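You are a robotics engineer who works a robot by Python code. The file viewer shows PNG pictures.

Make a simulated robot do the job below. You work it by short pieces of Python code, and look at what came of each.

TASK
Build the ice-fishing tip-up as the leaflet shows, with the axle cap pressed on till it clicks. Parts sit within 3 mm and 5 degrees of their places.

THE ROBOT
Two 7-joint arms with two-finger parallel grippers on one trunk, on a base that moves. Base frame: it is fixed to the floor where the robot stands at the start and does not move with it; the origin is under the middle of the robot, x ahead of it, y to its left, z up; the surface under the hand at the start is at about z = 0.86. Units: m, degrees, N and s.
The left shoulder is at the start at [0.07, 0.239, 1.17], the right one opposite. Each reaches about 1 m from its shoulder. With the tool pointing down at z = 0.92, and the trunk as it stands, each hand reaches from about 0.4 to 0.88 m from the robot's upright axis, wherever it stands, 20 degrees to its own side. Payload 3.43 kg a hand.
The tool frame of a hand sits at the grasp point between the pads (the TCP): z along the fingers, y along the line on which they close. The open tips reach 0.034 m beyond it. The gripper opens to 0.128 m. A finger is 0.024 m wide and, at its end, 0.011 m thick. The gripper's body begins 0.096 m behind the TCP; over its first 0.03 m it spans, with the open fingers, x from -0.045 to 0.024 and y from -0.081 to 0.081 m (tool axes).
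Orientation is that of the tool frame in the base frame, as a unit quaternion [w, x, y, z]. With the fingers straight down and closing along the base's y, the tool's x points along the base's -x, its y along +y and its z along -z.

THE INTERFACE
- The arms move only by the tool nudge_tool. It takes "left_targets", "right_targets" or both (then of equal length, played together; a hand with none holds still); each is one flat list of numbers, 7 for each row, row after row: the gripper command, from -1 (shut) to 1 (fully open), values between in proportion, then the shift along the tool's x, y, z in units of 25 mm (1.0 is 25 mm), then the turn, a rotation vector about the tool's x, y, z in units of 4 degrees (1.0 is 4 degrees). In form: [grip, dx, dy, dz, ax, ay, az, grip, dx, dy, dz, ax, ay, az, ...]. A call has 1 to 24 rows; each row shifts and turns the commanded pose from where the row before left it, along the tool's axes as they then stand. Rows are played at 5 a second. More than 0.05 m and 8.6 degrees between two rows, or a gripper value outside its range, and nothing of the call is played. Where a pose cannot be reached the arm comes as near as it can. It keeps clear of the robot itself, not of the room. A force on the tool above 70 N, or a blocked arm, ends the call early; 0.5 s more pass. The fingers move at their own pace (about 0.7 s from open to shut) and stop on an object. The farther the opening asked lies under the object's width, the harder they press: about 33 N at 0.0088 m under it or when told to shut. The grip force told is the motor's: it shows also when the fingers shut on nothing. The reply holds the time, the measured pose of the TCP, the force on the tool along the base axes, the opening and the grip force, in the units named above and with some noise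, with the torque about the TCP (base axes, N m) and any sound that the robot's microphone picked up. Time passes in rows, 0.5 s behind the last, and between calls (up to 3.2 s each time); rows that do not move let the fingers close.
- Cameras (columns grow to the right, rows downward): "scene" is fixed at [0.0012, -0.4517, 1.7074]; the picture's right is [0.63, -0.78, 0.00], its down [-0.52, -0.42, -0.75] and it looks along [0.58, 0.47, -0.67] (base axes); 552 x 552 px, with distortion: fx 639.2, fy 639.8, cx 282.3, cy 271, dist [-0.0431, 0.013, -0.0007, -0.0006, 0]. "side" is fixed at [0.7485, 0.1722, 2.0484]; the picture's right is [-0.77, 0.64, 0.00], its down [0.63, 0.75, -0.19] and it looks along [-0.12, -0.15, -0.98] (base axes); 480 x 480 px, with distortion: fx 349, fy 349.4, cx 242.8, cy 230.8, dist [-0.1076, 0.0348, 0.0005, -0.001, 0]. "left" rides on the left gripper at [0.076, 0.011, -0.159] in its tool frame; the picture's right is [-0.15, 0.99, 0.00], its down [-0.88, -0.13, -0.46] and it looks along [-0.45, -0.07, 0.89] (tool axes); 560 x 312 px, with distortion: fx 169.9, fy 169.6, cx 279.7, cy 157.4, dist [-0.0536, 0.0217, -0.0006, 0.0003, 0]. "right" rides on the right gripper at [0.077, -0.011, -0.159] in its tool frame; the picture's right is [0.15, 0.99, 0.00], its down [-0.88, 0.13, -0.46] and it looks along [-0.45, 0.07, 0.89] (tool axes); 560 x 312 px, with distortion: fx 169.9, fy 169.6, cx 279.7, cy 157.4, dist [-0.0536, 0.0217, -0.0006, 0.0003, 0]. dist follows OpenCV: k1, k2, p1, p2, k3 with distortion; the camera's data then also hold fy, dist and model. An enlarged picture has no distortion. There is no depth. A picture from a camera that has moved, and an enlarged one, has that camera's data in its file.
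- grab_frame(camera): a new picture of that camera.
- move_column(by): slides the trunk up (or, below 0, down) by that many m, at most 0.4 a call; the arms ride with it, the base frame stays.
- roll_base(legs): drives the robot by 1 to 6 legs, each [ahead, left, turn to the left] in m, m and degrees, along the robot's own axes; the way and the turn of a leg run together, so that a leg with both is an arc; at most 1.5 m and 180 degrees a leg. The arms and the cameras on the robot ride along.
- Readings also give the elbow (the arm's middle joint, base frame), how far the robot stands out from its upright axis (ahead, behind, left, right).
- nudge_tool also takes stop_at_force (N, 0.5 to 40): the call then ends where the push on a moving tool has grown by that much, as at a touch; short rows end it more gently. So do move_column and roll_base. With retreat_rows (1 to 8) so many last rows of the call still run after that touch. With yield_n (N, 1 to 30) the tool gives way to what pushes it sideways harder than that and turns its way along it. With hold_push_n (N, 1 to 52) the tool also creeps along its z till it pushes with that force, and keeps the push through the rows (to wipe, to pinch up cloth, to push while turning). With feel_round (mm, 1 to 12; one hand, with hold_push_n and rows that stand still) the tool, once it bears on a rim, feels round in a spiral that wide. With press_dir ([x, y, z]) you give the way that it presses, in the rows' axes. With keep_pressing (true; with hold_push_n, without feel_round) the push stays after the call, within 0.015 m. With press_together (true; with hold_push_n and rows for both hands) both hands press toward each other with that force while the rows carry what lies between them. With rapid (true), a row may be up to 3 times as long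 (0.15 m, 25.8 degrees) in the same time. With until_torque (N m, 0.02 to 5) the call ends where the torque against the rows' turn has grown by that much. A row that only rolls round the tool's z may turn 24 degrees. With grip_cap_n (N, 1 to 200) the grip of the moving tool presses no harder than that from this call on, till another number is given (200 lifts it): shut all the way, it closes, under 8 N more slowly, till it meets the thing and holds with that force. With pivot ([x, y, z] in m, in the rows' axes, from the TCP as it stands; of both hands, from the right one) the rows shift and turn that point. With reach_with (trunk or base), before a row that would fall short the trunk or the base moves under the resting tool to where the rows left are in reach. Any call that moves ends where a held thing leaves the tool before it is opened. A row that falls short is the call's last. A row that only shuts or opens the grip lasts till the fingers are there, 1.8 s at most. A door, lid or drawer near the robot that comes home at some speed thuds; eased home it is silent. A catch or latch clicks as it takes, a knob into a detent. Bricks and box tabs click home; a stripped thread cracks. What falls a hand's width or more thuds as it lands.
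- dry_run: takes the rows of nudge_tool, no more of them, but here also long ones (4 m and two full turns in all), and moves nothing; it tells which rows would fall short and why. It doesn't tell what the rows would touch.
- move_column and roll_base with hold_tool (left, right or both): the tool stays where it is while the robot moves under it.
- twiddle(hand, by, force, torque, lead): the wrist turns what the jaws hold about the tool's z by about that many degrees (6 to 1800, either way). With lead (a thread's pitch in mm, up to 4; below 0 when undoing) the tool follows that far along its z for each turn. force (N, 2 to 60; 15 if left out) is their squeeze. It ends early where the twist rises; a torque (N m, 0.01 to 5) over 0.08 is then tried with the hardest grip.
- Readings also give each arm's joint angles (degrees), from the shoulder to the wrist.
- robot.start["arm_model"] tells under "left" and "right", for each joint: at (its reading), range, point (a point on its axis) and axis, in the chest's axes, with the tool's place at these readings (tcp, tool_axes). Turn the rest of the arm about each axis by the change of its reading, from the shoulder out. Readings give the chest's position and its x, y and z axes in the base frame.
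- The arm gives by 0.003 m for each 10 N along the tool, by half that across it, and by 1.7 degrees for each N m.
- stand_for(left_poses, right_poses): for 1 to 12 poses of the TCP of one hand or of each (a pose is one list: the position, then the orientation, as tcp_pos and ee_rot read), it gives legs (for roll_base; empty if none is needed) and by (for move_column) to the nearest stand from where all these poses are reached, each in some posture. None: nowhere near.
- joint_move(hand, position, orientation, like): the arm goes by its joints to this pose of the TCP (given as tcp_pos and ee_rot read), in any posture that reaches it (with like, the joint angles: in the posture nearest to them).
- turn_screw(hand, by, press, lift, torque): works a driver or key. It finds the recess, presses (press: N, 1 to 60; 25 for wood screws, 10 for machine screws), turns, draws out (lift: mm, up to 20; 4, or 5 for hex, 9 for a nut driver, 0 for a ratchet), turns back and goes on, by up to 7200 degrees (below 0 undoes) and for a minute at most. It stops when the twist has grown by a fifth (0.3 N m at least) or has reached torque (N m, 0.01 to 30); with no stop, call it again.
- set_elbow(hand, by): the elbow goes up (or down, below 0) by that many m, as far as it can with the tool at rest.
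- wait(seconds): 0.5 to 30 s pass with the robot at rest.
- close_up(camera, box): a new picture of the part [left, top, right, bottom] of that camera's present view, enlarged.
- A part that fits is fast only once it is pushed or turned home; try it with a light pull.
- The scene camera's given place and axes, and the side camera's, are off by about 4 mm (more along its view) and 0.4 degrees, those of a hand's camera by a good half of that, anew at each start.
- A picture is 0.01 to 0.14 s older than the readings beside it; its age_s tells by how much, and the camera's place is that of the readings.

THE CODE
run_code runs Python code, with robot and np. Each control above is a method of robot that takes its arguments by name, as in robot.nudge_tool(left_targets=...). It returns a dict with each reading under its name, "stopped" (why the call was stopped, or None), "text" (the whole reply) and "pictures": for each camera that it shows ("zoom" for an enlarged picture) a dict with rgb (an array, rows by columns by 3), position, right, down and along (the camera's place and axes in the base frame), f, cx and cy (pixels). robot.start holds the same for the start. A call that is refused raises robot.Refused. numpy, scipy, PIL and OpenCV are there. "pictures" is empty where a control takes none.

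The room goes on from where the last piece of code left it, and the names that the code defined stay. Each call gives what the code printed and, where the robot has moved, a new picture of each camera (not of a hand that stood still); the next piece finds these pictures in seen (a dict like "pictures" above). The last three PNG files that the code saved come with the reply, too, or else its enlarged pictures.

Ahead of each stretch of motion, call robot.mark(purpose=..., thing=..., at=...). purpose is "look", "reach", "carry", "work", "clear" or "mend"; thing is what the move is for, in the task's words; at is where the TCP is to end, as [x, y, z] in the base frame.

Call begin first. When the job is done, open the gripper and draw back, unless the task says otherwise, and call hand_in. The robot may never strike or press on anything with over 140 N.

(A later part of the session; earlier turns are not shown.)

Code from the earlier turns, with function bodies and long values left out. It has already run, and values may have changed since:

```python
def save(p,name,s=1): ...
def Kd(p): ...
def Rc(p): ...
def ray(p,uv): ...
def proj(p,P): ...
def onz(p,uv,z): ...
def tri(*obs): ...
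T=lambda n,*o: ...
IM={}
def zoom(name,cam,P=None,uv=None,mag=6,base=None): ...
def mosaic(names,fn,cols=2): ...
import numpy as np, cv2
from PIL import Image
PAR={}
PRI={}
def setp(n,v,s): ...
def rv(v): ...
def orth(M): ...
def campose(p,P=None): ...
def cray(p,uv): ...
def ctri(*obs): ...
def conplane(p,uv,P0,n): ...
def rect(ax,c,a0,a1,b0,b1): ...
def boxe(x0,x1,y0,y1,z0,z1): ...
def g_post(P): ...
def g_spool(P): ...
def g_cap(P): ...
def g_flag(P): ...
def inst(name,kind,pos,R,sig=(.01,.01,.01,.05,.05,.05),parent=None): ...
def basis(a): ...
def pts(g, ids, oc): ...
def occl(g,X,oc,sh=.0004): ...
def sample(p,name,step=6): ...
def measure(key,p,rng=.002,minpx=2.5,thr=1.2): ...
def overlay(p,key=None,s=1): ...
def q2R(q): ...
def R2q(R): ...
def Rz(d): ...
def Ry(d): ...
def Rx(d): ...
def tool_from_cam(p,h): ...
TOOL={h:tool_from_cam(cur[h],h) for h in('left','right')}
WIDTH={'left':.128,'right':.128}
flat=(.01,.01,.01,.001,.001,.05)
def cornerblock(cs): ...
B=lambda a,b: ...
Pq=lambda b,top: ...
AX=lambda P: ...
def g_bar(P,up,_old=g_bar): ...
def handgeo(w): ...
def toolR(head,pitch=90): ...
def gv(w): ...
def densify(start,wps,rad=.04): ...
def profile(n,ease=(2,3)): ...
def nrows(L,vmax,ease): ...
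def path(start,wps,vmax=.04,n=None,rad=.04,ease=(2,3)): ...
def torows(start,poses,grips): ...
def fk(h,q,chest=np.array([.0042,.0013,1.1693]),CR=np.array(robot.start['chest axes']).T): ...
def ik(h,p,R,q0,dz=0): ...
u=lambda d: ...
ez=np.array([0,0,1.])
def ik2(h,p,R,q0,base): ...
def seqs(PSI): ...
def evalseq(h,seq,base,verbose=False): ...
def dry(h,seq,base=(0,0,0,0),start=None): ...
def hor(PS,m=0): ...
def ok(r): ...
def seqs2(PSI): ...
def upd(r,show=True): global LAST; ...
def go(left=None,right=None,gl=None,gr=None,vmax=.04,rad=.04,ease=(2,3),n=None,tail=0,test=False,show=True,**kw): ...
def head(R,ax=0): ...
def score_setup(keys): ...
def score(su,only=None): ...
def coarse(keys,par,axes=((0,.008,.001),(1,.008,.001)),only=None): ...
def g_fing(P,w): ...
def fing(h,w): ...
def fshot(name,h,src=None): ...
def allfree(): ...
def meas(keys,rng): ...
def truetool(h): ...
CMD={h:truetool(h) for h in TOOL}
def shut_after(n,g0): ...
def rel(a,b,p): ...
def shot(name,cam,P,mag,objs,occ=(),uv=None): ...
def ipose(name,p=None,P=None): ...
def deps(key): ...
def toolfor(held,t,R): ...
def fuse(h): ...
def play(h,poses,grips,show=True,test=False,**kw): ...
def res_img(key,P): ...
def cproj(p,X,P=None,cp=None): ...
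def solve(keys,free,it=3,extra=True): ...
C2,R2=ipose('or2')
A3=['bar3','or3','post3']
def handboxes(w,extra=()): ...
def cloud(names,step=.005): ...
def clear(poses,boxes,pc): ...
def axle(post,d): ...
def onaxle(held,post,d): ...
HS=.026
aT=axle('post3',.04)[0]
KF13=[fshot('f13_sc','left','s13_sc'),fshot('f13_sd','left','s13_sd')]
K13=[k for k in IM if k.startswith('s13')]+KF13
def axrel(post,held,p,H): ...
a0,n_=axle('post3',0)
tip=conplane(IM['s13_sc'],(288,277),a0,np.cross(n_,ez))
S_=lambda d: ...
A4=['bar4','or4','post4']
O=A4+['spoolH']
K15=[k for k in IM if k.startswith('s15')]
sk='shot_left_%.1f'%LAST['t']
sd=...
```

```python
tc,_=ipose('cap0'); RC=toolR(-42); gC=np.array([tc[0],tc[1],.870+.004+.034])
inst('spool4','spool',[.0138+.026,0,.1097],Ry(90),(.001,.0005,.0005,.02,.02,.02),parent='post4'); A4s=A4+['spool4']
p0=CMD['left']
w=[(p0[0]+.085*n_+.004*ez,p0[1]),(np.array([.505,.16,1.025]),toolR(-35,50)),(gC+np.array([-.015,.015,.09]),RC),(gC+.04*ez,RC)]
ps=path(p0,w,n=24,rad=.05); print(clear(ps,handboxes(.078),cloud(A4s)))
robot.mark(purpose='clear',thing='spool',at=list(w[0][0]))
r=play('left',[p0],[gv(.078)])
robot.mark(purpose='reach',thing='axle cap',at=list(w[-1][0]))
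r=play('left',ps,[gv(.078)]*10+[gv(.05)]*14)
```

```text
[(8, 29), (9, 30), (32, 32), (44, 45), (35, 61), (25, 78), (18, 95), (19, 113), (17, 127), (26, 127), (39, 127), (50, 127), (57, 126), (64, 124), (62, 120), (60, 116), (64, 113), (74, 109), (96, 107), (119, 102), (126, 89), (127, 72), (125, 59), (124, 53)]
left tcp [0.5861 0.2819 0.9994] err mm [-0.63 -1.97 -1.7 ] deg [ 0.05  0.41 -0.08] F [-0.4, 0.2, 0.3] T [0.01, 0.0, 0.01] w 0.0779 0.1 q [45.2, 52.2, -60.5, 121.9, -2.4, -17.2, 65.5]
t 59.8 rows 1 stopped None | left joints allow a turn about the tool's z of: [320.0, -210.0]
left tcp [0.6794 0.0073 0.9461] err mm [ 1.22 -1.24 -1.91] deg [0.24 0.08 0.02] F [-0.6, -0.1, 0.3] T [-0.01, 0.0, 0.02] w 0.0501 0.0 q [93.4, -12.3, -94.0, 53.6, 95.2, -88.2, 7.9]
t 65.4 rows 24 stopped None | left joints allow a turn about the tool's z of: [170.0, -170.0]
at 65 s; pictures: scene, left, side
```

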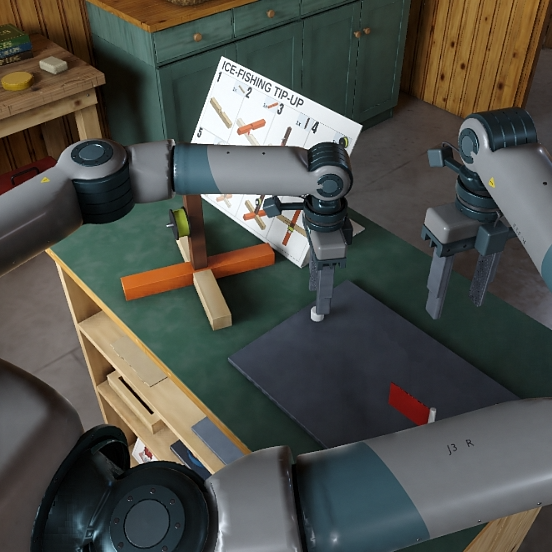

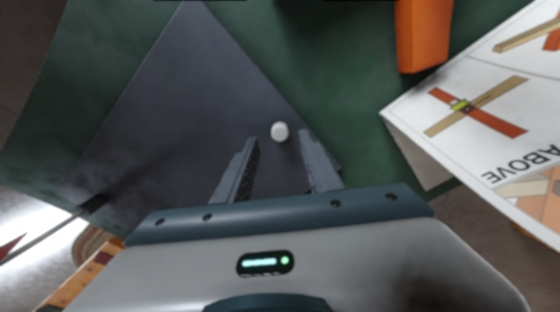

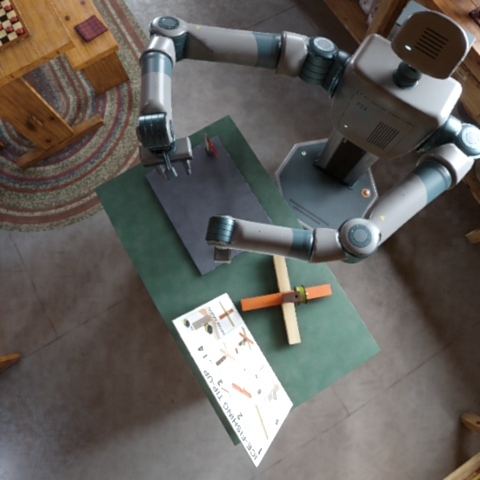

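```python
shot('s16_l','left',tc,6,['cap0']); shot('s16_l2','left',C2+.1*u(-30),2,A4); shot('s16_sc','scene',tc+.03*ez,6,['cap0']); shot('s16_sc2','scene',aT-.03*ez,6,A4s); shot('s16_sd','side',C2+.08*ez,6,A4s)
K16=[k for k in IM if k.startswith('s16')]+[fshot('f16','left','s16_sc')]; sk='shot_left_%.1f'%LAST['t']
print(coarse(['s16_l','s16_l2','f16'],sk,((0,.003,.001),(1,.003,.001),(2,.002,.001))))
for rng in(.002,.0015,.001):
    meas(K16,rng); c,sd=solve(K16,['o_spool4','o_post4',sk],it=2)
for k in ['o_spool4','o_post4',sk]: print(k,(PAR[k]*1000).round(2))
mosaic([overlay(IM[k]) for k in ['s16_sc2','s16_sd','s16_l','s16_l2']],'c.png',2)
CMD['left']=truetool('left'); print(CMD['left'][0],LAST['left_elbow'])
robot.mark(purpose='reach',thing='axle cap',at=list(gC))
r=go(left=[(gC,RC)],vmax=.015,ease=(1,3),tail=3,gl=shut_after(2,gv(.045)))
```

```text
[-0.001 -0.001  0.002  0.     0.     0.   ]
o_spool4 [ 40.12  -0.32 109.05  -0.14  -1.62  -0.33]
o_post4 [ 0.06 -0.47 -0.25 -0.8  -1.63 15.5 ]
shot_left_65.4 [-0.46 -0.87  1.2   0.23  0.75 -0.35]
[0.6788 0.0064 0.9472] [0.432, 0.2476, 1.195]
left tcp [0.6792 0.0108 0.9061] err mm [ 0.97  2.33 -1.95] deg [0.1  0.05 0.08] F [0.2, -0.3, 0.3] T [0.0, 0.0, 0.01] w 0.0229 32.8 q [91.2, -11.9, -96.8, 54.0, 95.1, -84.9, 7.8]
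t 67.3 rows 7 stopped None | left joints allow a turn about the tool's z of: [170.0, -160.0]
at 67 s; pictures: scene, left, side, c.png
```

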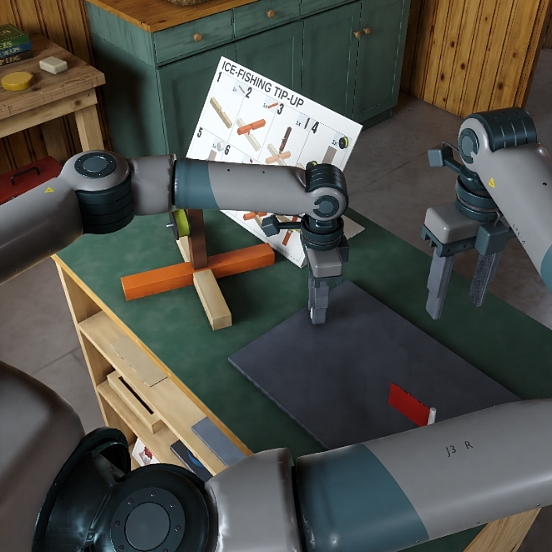

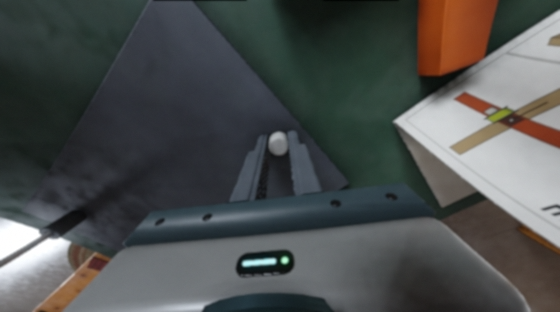

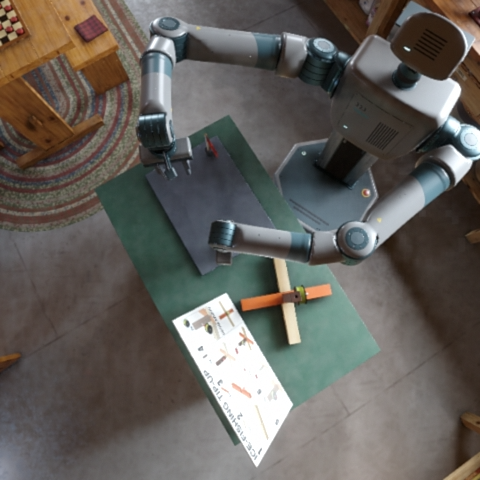

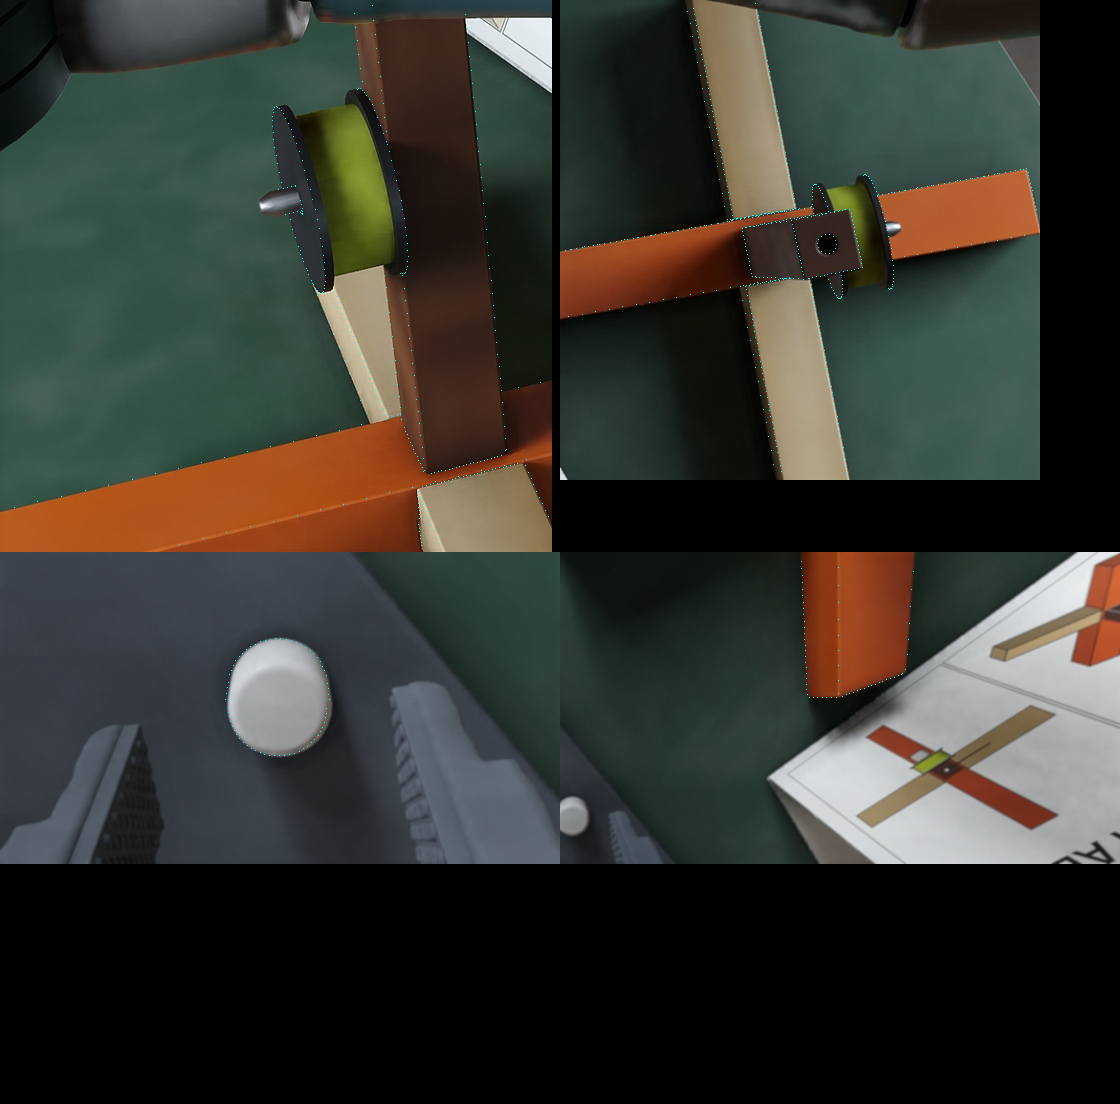

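```python
inst('capH','cap',RC.T@(tc-gC),RC.T,(.002,.001,.002,.01,.01,1e-5),parent='left'); HC=.018
shot('s17_l','left',tc,6,['capH']); meas(['s17_l'],.003); solve(['s17_l'],['o_capH']); meas(['s17_l'],.001); solve(['s17_l'],['o_capH']); print(PAR['o_capH']*1000)
pC,RCa=onaxle('capH','post4',.0375+.008+HC); n_=axle('post4',0)[1]
wC=[(gC+np.array([-.01,.01,.085]),RC),(np.array([.505,.16,1.025]),toolR(-35,50)),(pC+.04*n_+.004*ez,RCa),(pC,RCa)]
psL=path(CMD['left'],wC,n=24,rad=.05); print(clear(psL,handboxes(.024,[(-.012,.012,-.012,.012,.018,.039)]),cloud(A4s)))
t4,R4=ipose('post4'); RHold=toolR(head(R4)-180); pHold=t4+.121*ez-.003*n_
psR=[CMD['right']]*7+path(CMD['right'],[(pHold+np.array([0,-.03,.15]),RHold),(pHold+.135*ez,RHold)],n=17,rad=.05)
print(clear(psR,handboxes(.06),cloud(A4s)))
a=dict(left_targets=torows(CMD['left'],psL,-1),right_targets=torows(CMD['right'],psR,gv(.06)))
d=robot.dry_run(**a); print(d['text'])
print(robot.dry_run(right_targets=torows(CMD['right'],[psR[12],psR[-1],(pHold,RHold)],0))['text'])
mosaic([overlay(IM['s17_l'])],'a.png',1)
```

```text
[ 0.1636  0.1596 18.5948 -0.1471  1.7546 -0.    ]
[(131, 17), (129, 35), (127, 62), (122, 84), (116, 96), (89, 100), (70, 104), (63, 108), (61, 112), (65, 117), (72, 121), (82, 124), (73, 125), (62, 125), (49, 125), (37, 124), (31, 106), (31, 89), (32, 72), (34, 56), (37, 40), (26, 30), (12, 28), (5, 27)]
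[(376, 205), (376, 205), (376, 205), (376, 205), (376, 205), (376, 205), (376, 205), (368, 206), (351, 209), (328, 214), (306, 218), (286, 223), (265, 227), (242, 232), (221, 236), (183, 241), (145, 245), (109, 250), (74, 254), (45, 259), (33, 263), (32, 262), (27, 255), (27, 251)]
every row is in reach
right hand would fall short: row 2, 3 (row 2: the arm would meet the other arm; short by 0.311 m and 54.0 degrees; another posture of the arm reaches the last pose; with reach_with the robot looks for a place from which the rows are in reach)
at 67 s; pictures: scene, side, a.png
```

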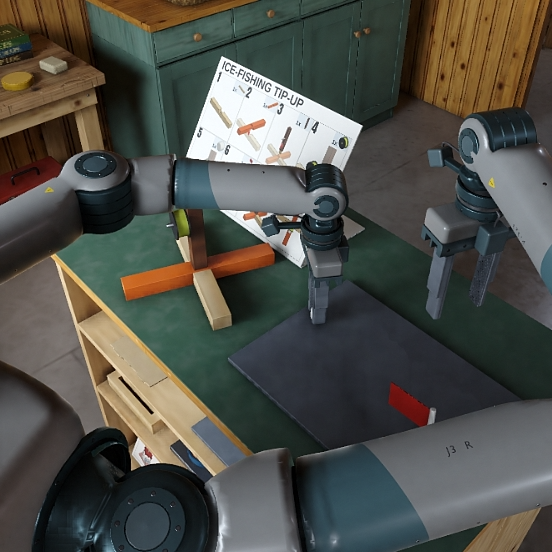

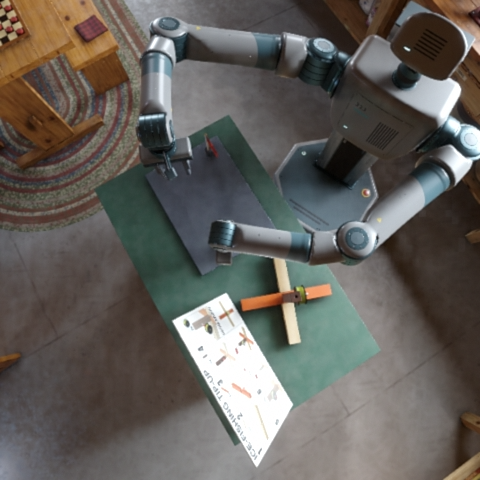

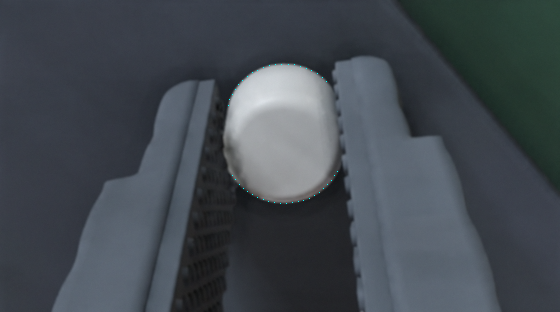

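```python
robot.mark(purpose='carry',thing='axle cap',at=list(pC))
r=robot.nudge_tool(**a); upd(r); CMD['left']=psL[-1]; CMD['right']=psR[-1]
print(TOOL['left'][0]-psL[-1][0],TOOL['right'][0]-psR[-1][0])
```

```text
t: 73.4
left_tcp_pos: [0.5441, 0.3077, 0.9995]
left_ee_rot: [0.684, 0.178, 0.684, -0.179]
left_ft_force: [0.2, -0.8, 0.1]
left_torque: [0.01, 0.02, -0.01]
left_width: 0.0229
left_grip_force: 33.2
left_joint angles: [39.1, 57.9, -55.9, 126.7, -6.7, -15.4, 69.3]
left_elbow: [0.0721, 0.633, 0.9848]
right_tcp_pos: [0.6304, 0.2594, 1.146]
right_ee_rot: [0.002, 0.254, 0.967, 0.0]
right_ft_force: [1.4, 0.8, 0.3]
right_torque: [0.02, 0.02, -0.01]
right_width: 0.0601
right_grip_force: 0.1
right_joint angles: [107.6, -2.5, -85.0, 54.3, -78.3, 103.2, -75.7]
right_elbow: [0.5059, -0.0482, 1.298]
left joints allow a turn about the tool's z of: [320.0, -210.0]
right joints allow a turn about the tool's z of: [270.0, -90.0]
trunk travel left (down, up): [-0.65, 0.29]
robot x, y, heading: [0.0006, 0.0018, 16.0]
stands out: [0.74, 0.299, 0.671, 0.3]
chest position: [0.0042, 0.0031, 1.1694]
chest axes: [[0.9617, 0.2739, -0.0041], [-0.2739, 0.9618, -0.0016], [0.0035, 0.0026, 1.0]]
[-0.0007  0.0017 -0.0013] [-0.0011 -0.0001 -0.0007]
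at 73 s; pictures: scene, right, left, side
```

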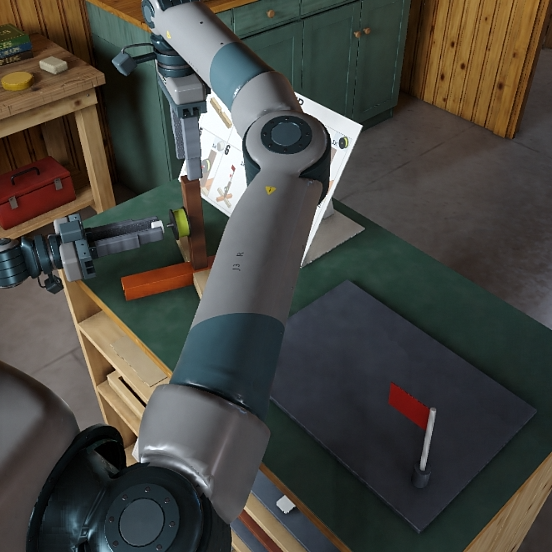

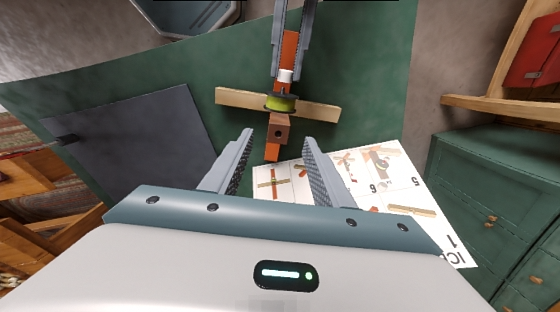

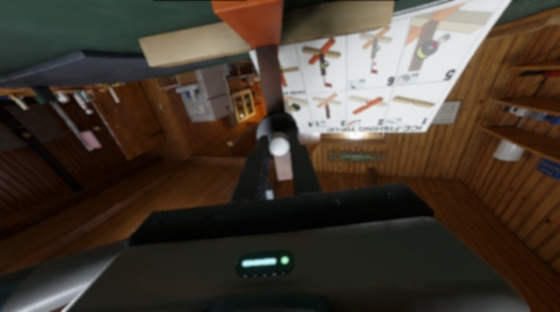

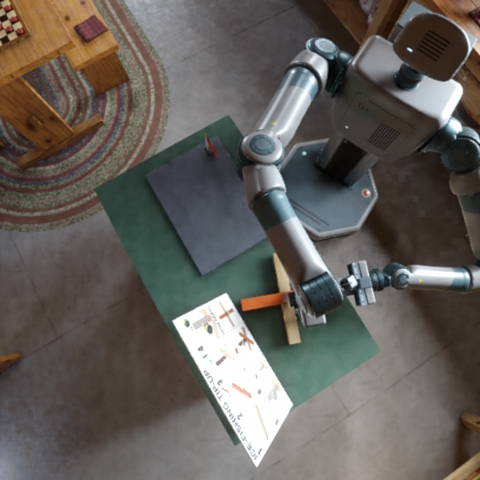

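```python
O=A4s+['capH']
shot('s18_r_a','right',C2+.05*ez,2.5,O); shot('s18_r_b','right',t4+.15*ez+.02*n_,6,O); shot('s18_sc','scene',aT+.02*ez,6,O); shot('s18_l','left',aT-.03*ez,2,O); shot('s18_sc2','scene',t4+.24*ez,6,['post4'])
IM['s18_sc']['mask']=[[(552,250),(420,552),(552,552)]]; IM['s18_sc2']['mask']=[[(552,0),(400,0),(400,552),(552,552)]]
K18=[k for k in IM if k.startswith('s18')]+[fshot('f18_r','right','s18_sc2'),fshot('f18_l','left','s18_sc')]
sl,sr=['shot_%s_%.1f'%(h,LAST['t']) for h in('left','right')]
print(coarse(['s18_r_a','s18_r_b'],sr,((0,.003,.0005),(1,.003,.0005)),A4s),coarse(['s18_l','s18_sc','f18_l'],sl,((0,.002,.001),(1,.002,.001),(2,.003,.001))))
for rng in(.002,.0015,.001):
    meas(K18+K16,rng); c,sd=solve(K18+K16,['o_spool4','o_post4','o_capH',sl,sr],it=2)
for k in ['o_spool4','o_post4','o_capH',sl,sr]: print(k,(PAR[k]*1000).round(2))
axrel('post4','capH',IM['s18_sc'],HC)
mosaic([overlay(IM[k]) for k in ['s18_r_a','s18_r_b','s18_sc','s18_l']],'c.png',2)
t4,R4=ipose('post4'); RHold=toolR(head(R4)-180); n_=axle('post4',0)[1]; pHold=t4+.121*R4[:,2]-.003*n_
CMD['right']=truetool('right'); print(CMD['right'][0],pHold)
psR=path(CMD['right'],[(pHold+.11*ez,RHold),(pHold,RHold)],vmax=.025,rad=.01,ease=(1,3)); print(clear(psR,handboxes(.05),cloud(A4s)))
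print(robot.dry_run(right_targets=torows(CMD['right'],psR,0))['text'])
```

```text
[0.0005 0.0015 0.     0.     0.     0.    ] [-0.001  0.001  0.001  0.     0.     0.   ]
o_spool4 [ 40.26  -0.04 109.44  -0.22   0.89  -1.21]
o_post4 [ 0.14 -0.61 -0.27 -3.55 -1.8  16.08]
o_capH [-0.25 -0.14 20.29 -3.4   2.51 -0.  ]
shot_left_73.4 [-0.71  0.44  0.71 -1.41 -0.87 -0.22]
shot_right_73.4 [-0.2   1.31  1.25 -0.99 -1.22  0.84]
top face [64.1  -1.13  0.02] far face [46.1  -1.16  0.02] tilt deg (y,z) [0.11 0.02]
[0.6307 0.2591 1.1475] [0.6318 0.2578 1.0118]
[(15, 241), (11, 218), (11, 196), (11, 173), (4, 150), (4, 133), (3, 122), (3, 116)]
every row is in reach
at 73 s; pictures: scene, side, c.png
```

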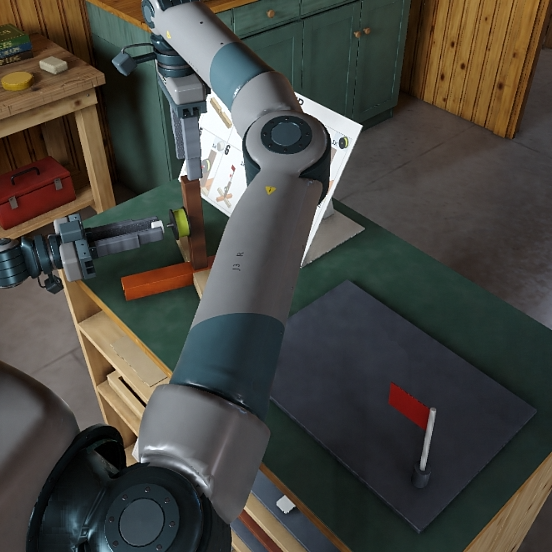

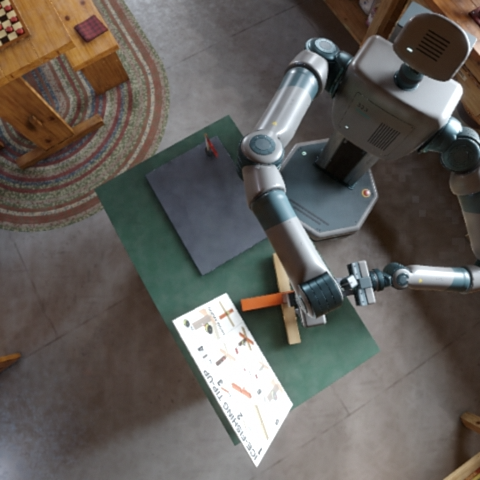

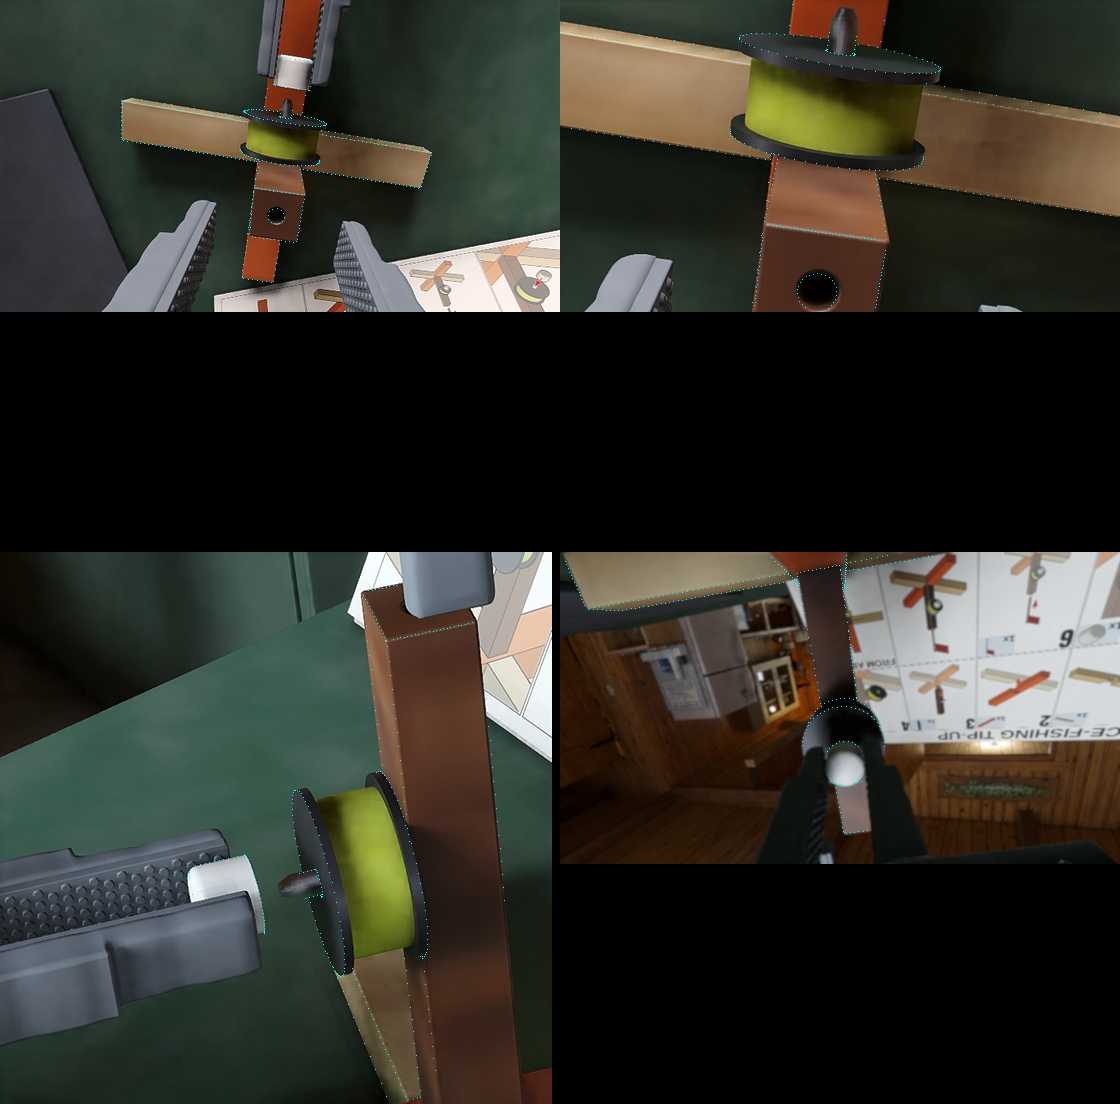

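```python
pHold=t4+.121*R4[:,2]-.0045*n_
psR=path(CMD['right'],[(pHold+.11*ez,RHold),(pHold,RHold)],vmax=.025,rad=.01,ease=(1,3))
robot.mark(purpose='reach',thing='post',at=list(pHold))
r=play('right',psR+[psR[-1]]*3,[gv(.052)]*(len(psR)+1)+[-1,-1])
inst('bar5','bar',*ipose('bar4'),flat); inst('or5','or',PAR['o_or4'][:3],Rz(90),(.0006,.0006,.0003,.002,.002,.02),parent='bar5'); inst('post5','post',PAR['o_post4'][:3],Rz(.9),(.0006,.0006,.0003,.02,.02,.02),parent='or5')
inst('spool5','spool',PAR['o_spool4'][:3],Ry(90),(.001,.0003,.0003,.02,.02,.02),parent='post5'); A5=['bar5','or5','post5','spool5']; O=A5+['capH']
shot('s19_r_a','right',aT-.03*ez,1.6,O); shot('s19_r_b','right',aT+.003*n_,4.5,O); shot('s19_sc','scene',aT-.02*ez,6,O); shot('s19_l','left',aT-.03*ez,2,O); shot('s19_l2','left',aT+.01*n_,6,O); shot('s19_sd','side',C2,4.5,O)
mosaic([overlay(IM[k]) for k in ['s19_r_a','s19_r_b','s19_l','s19_l2']],'b.png',2); mosaic([overlay(IM[k]) for k in ['s19_sc','s19_sd']],'c.png',2)
```

```text
right tcp [0.633  0.2555 1.0111] err mm [-0.09 -1.47 -0.67] deg [ 0.1  -0.06  0.31] F [1.0, 0.5, 0.5] T [0.0, -0.12, -0.03] w 0.0278 33.5 q [97.9, 1.1, -90.6, 64.4, -82.8, 92.8, -71.8]
t 76.1 rows 11 stopped None | right joints allow a turn about the tool's z of: [250.0, -100.0]
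at 76 s; pictures: scene, right, side, b.png, c.png
```

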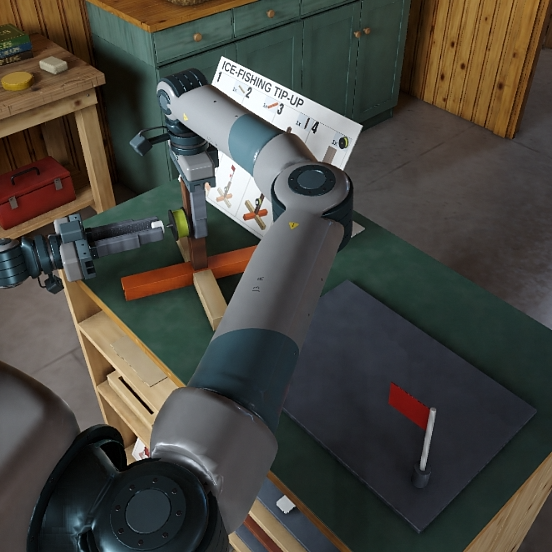

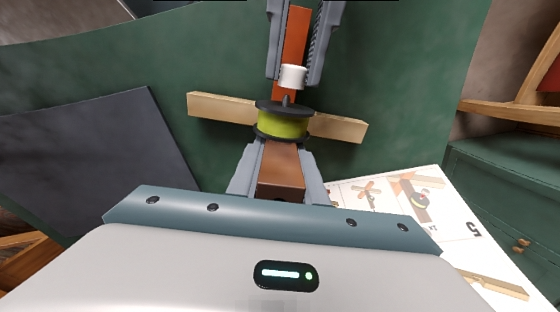

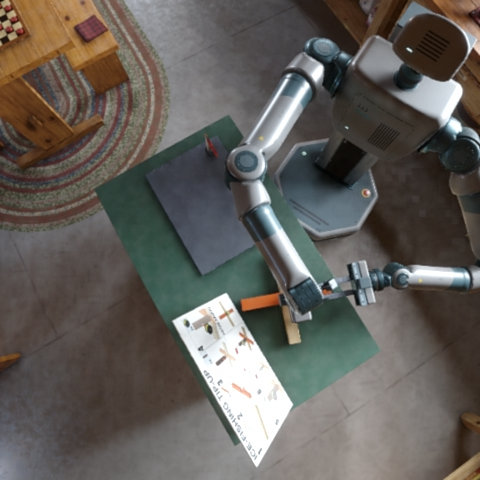

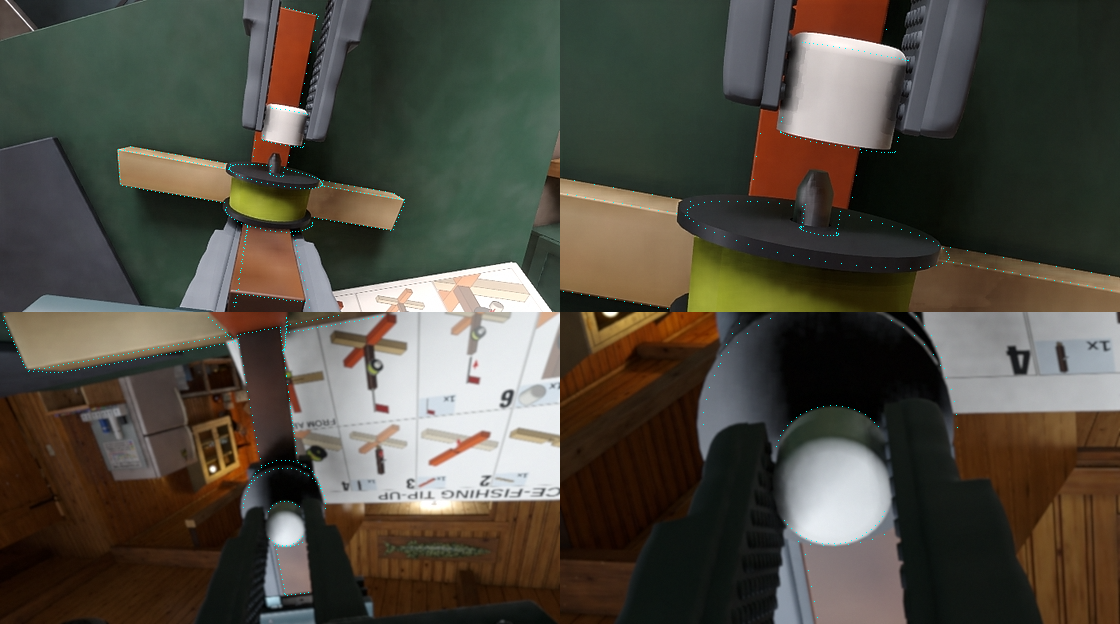

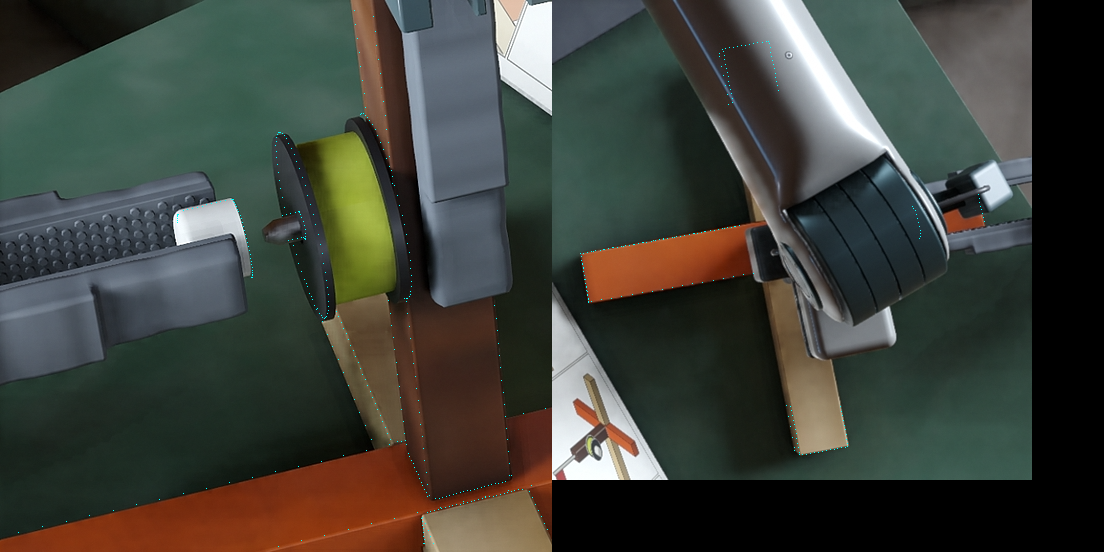

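```python
IM['s19_sd']['mask']=[[(90,0),(300,0),(480,150),(480,260),(350,370),(240,370),(190,280)]]
K19=[k for k in IM if k.startswith('s19')]; sl,sr=['shot_%s_%.1f'%(h,LAST['t']) for h in('left','right')]
PAR[sl][:]=PAR['shot_left_73.4']
print(coarse(['s19_r_a','s19_r_b'],sr,((0,.002,.0005),(1,.002,.0005)),['bar5','or5','capH']), coarse(K19,'o_post5',((3,.024,.003),(4,.012,.003)),['post5','spool5']))
for rng in(.002,.0015,.001,.0008):
    meas(K19,rng); c,sd=solve(K19+['s17_l'],['o_bar5','o_spool5','o_post5','o_capH',sl,sr],it=2)
for k in ['o_bar5','o_spool5','o_post5','o_capH',sl,sr]: print(k,(PAR[k]*1000).round(2))
axrel('post5','capH',IM['s19_sc'],HC)
mosaic([overlay(IM[k]) for k in ['s19_r_a','s19_r_b','s19_l','s19_l2']],'b.png',2); Image.fromarray(overlay(IM['s19_sc'],s=2)).save('c.png')
```

```text
[0.    0.001 0.    0.    0.    0.   ] [ 0.     0.     0.    -0.009  0.012  0.   ]
o_bar5 [629.08 258.8  890.51  -0.09   0.28   2.11]
o_spool5 [ 41.33  -0.04 109.43   0.08   2.64   2.95]
o_post5 [ 0.43 -0.55  0.01 -8.67  1.72  6.11]
o_capH [-0.47 -0.03 19.95 -4.48 11.17 -0.  ]
shot_left_76.1 [-0.24 -0.16  0.64  0.11 -0.58 -0.22]
shot_right_76.1 [ 0.32  0.48  0.02  0.13 -0.42  0.94]
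top face [63.28 -2.37  0.31] far face [45.28 -2.3   0.07] tilt deg (y,z) [-0.22  0.75]
at 76 s; pictures: b.png, c.png
```

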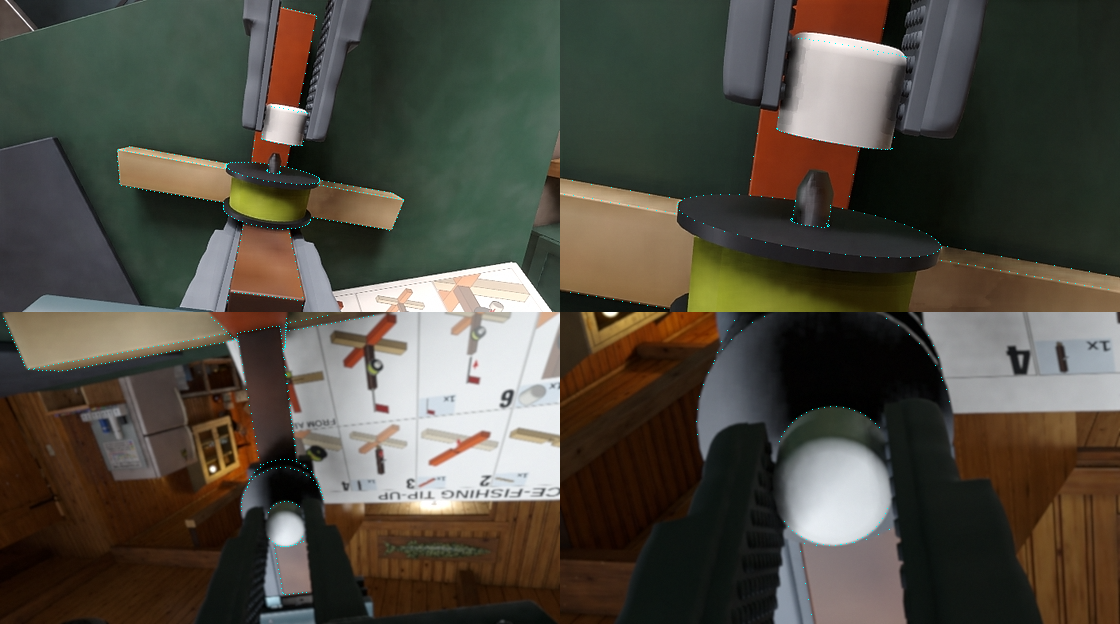

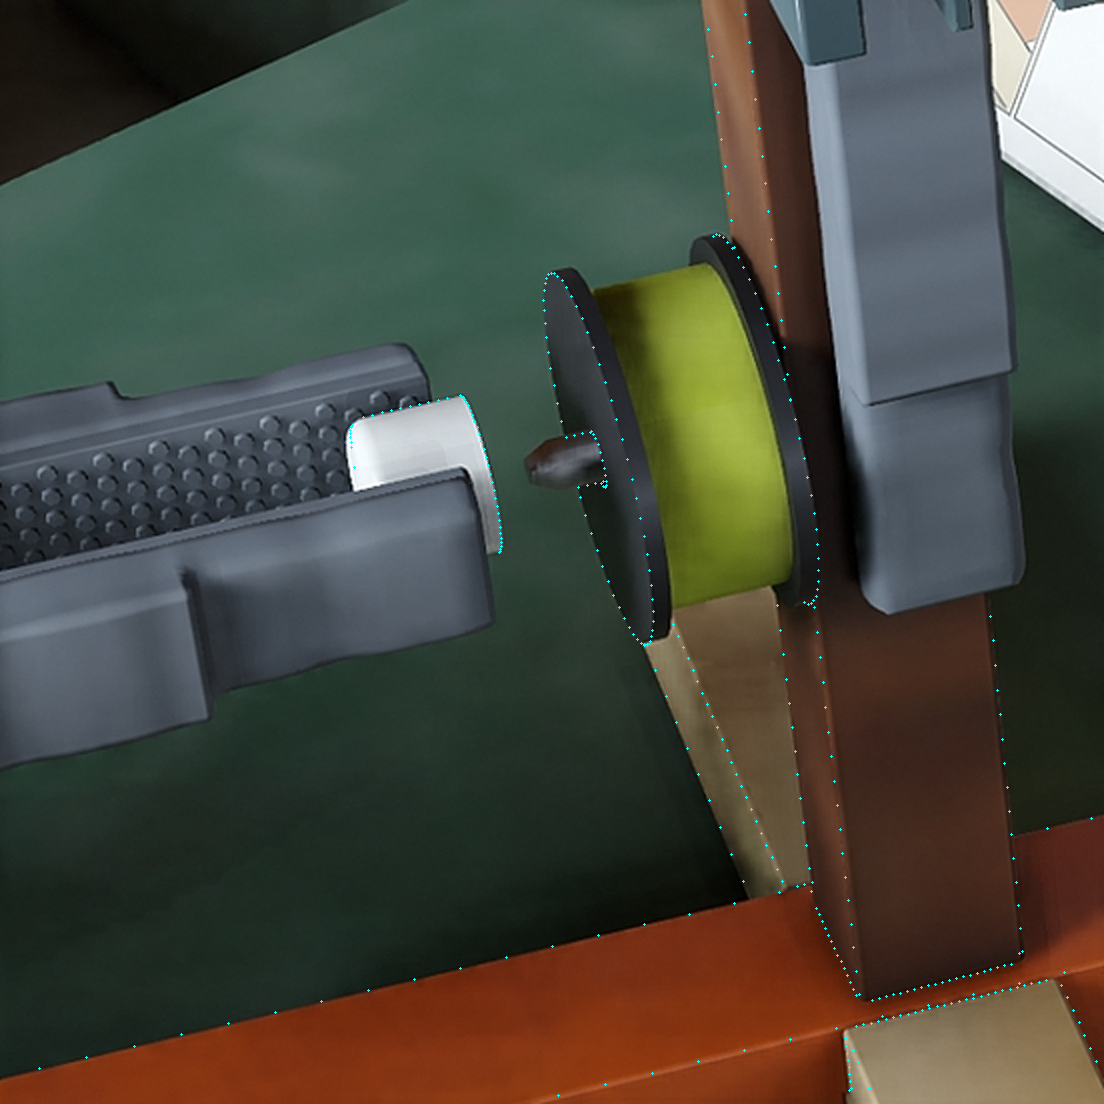

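```python
PRI['o_capH'][1][3:5]=.003; solve(K19+['s17_l'],['o_spool5','o_post5','o_capH',sl,sr],it=2); axrel('post5','capH',IM['s19_sc'],HC)
CMD['left']=truetool('left'); n_=axle('post5',0)[1]
Cp=lambda d: onaxle('capH','post5',d+HC)
robot.mark(purpose='work',thing='axle cap',at=list(Cp(.027)[0]))
r=play('left',[Cp(d) for d in(.043,.041,.039,.037,.035,.033,.031,.029,.0275)],-1,stop_at_force=8)
print(r['right_ft_force'])
def look_cap(tag):
    O=A5+['capH']
    shot(tag+'_r','right',aT,4,O); shot(tag+'_sc','scene',aT-.02*ez,6,O); shot(tag+'_l','left',aT,3,O)
    mosaic([IM[tag+'_sc']['rgb'],np.vstack([IM[tag+'_r']['rgb'],IM[tag+'_l']['rgb']])],'c.png',2)
look_cap('s20')
```

```text
top face [63.21 -2.41  0.22] far face [45.21 -2.27  0.16] tilt deg (y,z) [-0.45  0.19]
left tcp [0.5566 0.2977 0.9982] err mm [-2.32  0.86 -1.91] deg [-0.29 -0.12  0.05] F [-3.5, 1.6, 0.4] T [0.0, 0.01, 0.06] w 0.0229 32.5 q [40.1, 55.4, -56.6, 125.6, -7.1, -16.9, 69.0]
t 78.2 rows 9 stopped None | left joints allow a turn about the tool's z of: [320.0, -210.0]
[3.8, -1.3, 0.5]
at 78 s; pictures: scene, left, side, c.png
```

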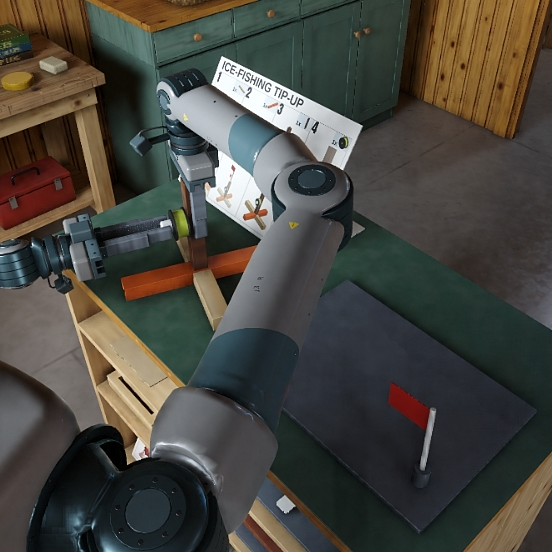

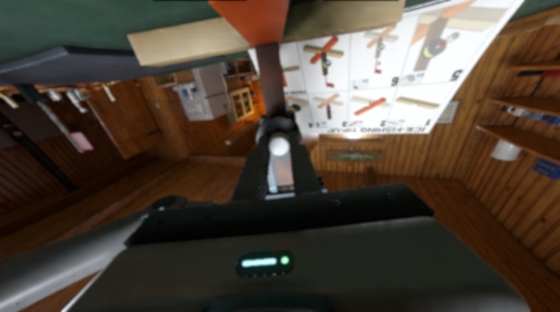

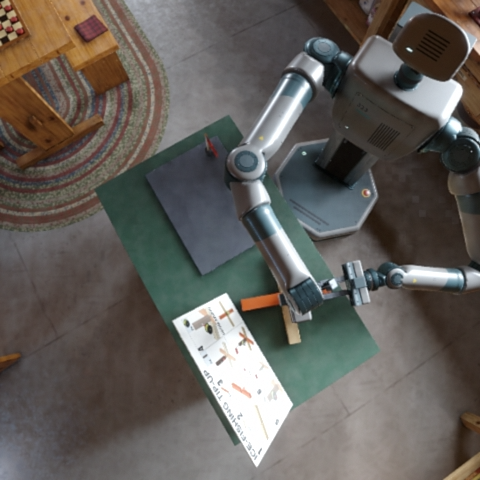

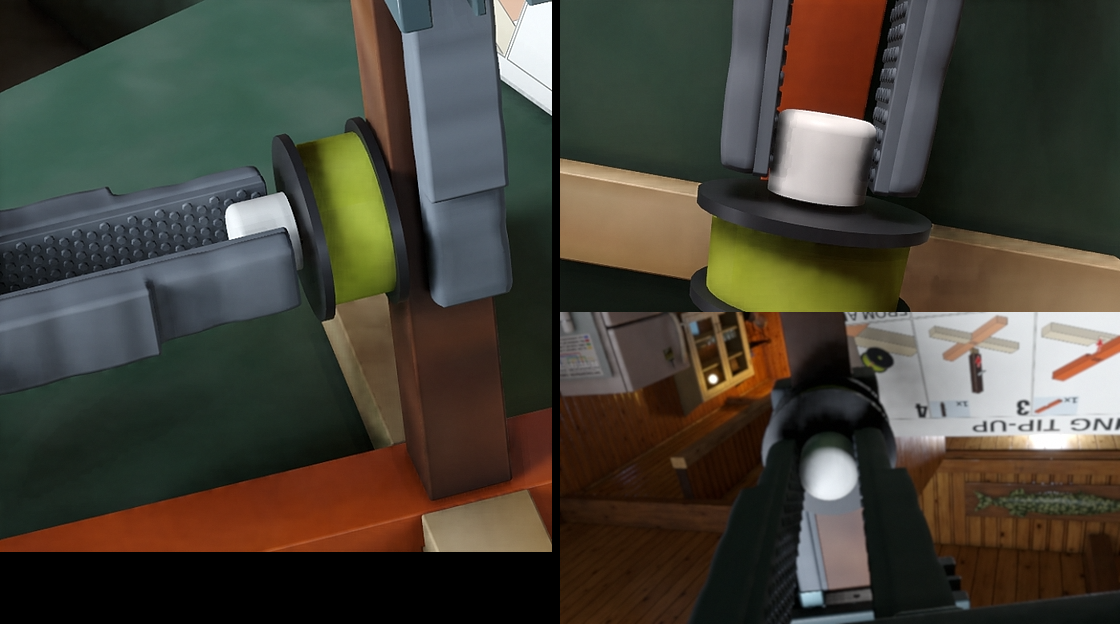

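```python
r=play('left',[CMD['left']]*7,-1,hold_push_n=20)
print(r['right_ft_force'],r['right_torque']); look_cap('s21')
```

```text
left tcp [0.5628 0.2953 0.9991] err mm [ 3.95 -1.46 -1.07] deg [-0.34 -0.11  0.01] F [-14.8, 7.6, 2.3] T [-0.03, 0.02, -0.05] w 0.0229 33.2 q [41.0, 54.7, -57.3, 125.0, -6.5, -17.1, 68.6]
t 80.0 rows 7 stopped None | left joints allow a turn about the tool's z of: [320.0, -210.0] | heard: snap
[12.5, -6.2, 0.4] [0.04, 0.07, 0.01]
at 80 s; pictures: scene, right, left, side, c.png
```

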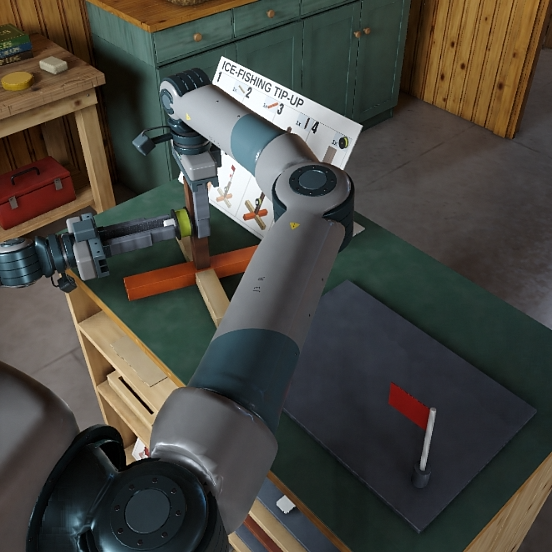

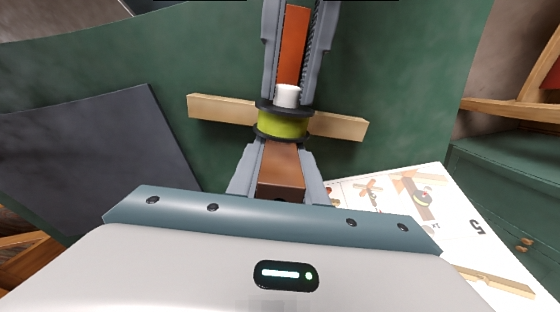

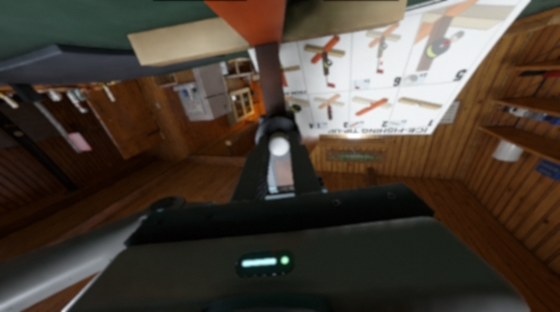

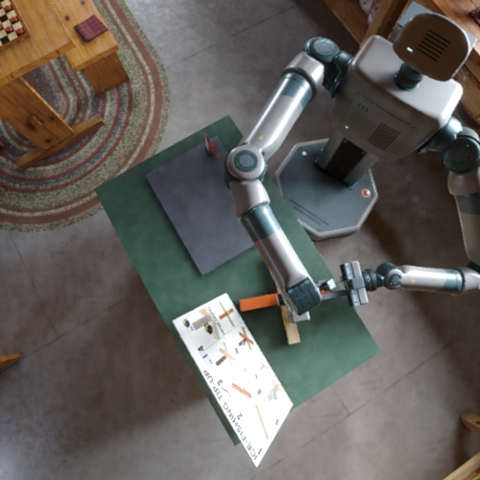

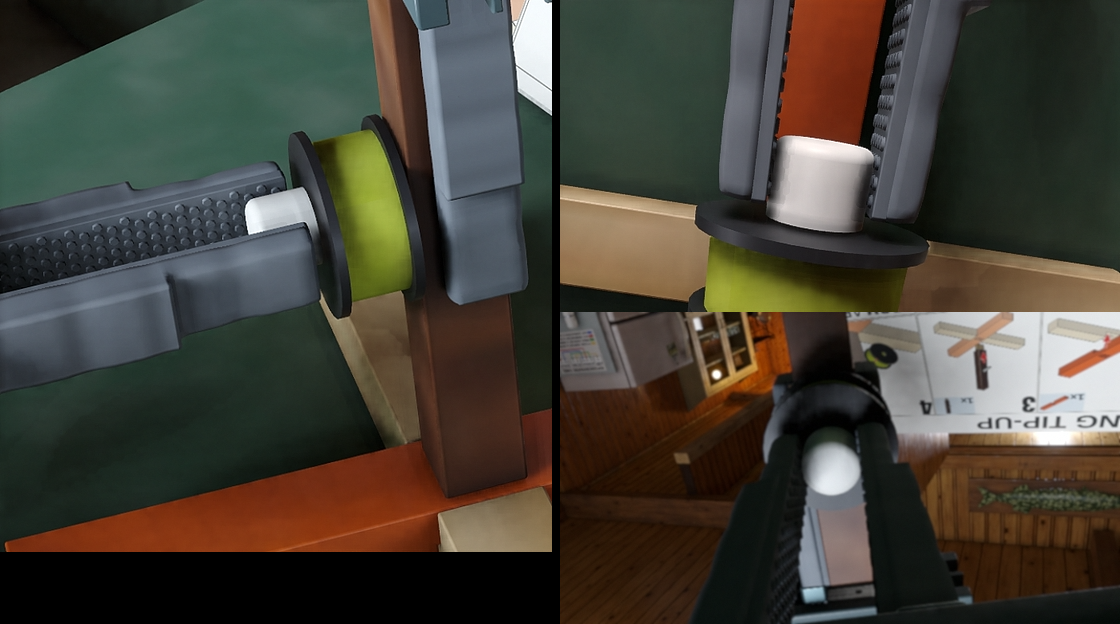

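```python
p0=CMD['left']
robot.mark(purpose='work',thing='axle cap',at=list(p0[0]+.006*n_))
r=play('left',[(p0[0]+d*n_,p0[1]) for d in(.003,.006,.009,.011,.012,.012)],-1)
print(np.dot(r['left_ft_force'],n_),np.dot(r['right_ft_force'],n_)); look_cap('s22')
```

```text
left tcp [0.5585 0.2985 0.9991] err mm [ 6.14 -2.61  0.07] deg [-0.07  0.06  0.16] F [1.6, -1.2, -1.0] T [-0.02, 0.0, -0.02] w 0.0229 33.3 q [39.9, 55.4, -56.4, 125.6, -6.8, -16.8, 68.8]
t 81.3 rows 6 stopped None | left joints allow a turn about the tool's z of: [320.0, -210.0]
-1.9781645252550109 -0.3431655174474231
at 81 s; pictures: scene, right, left, side, c.png
```

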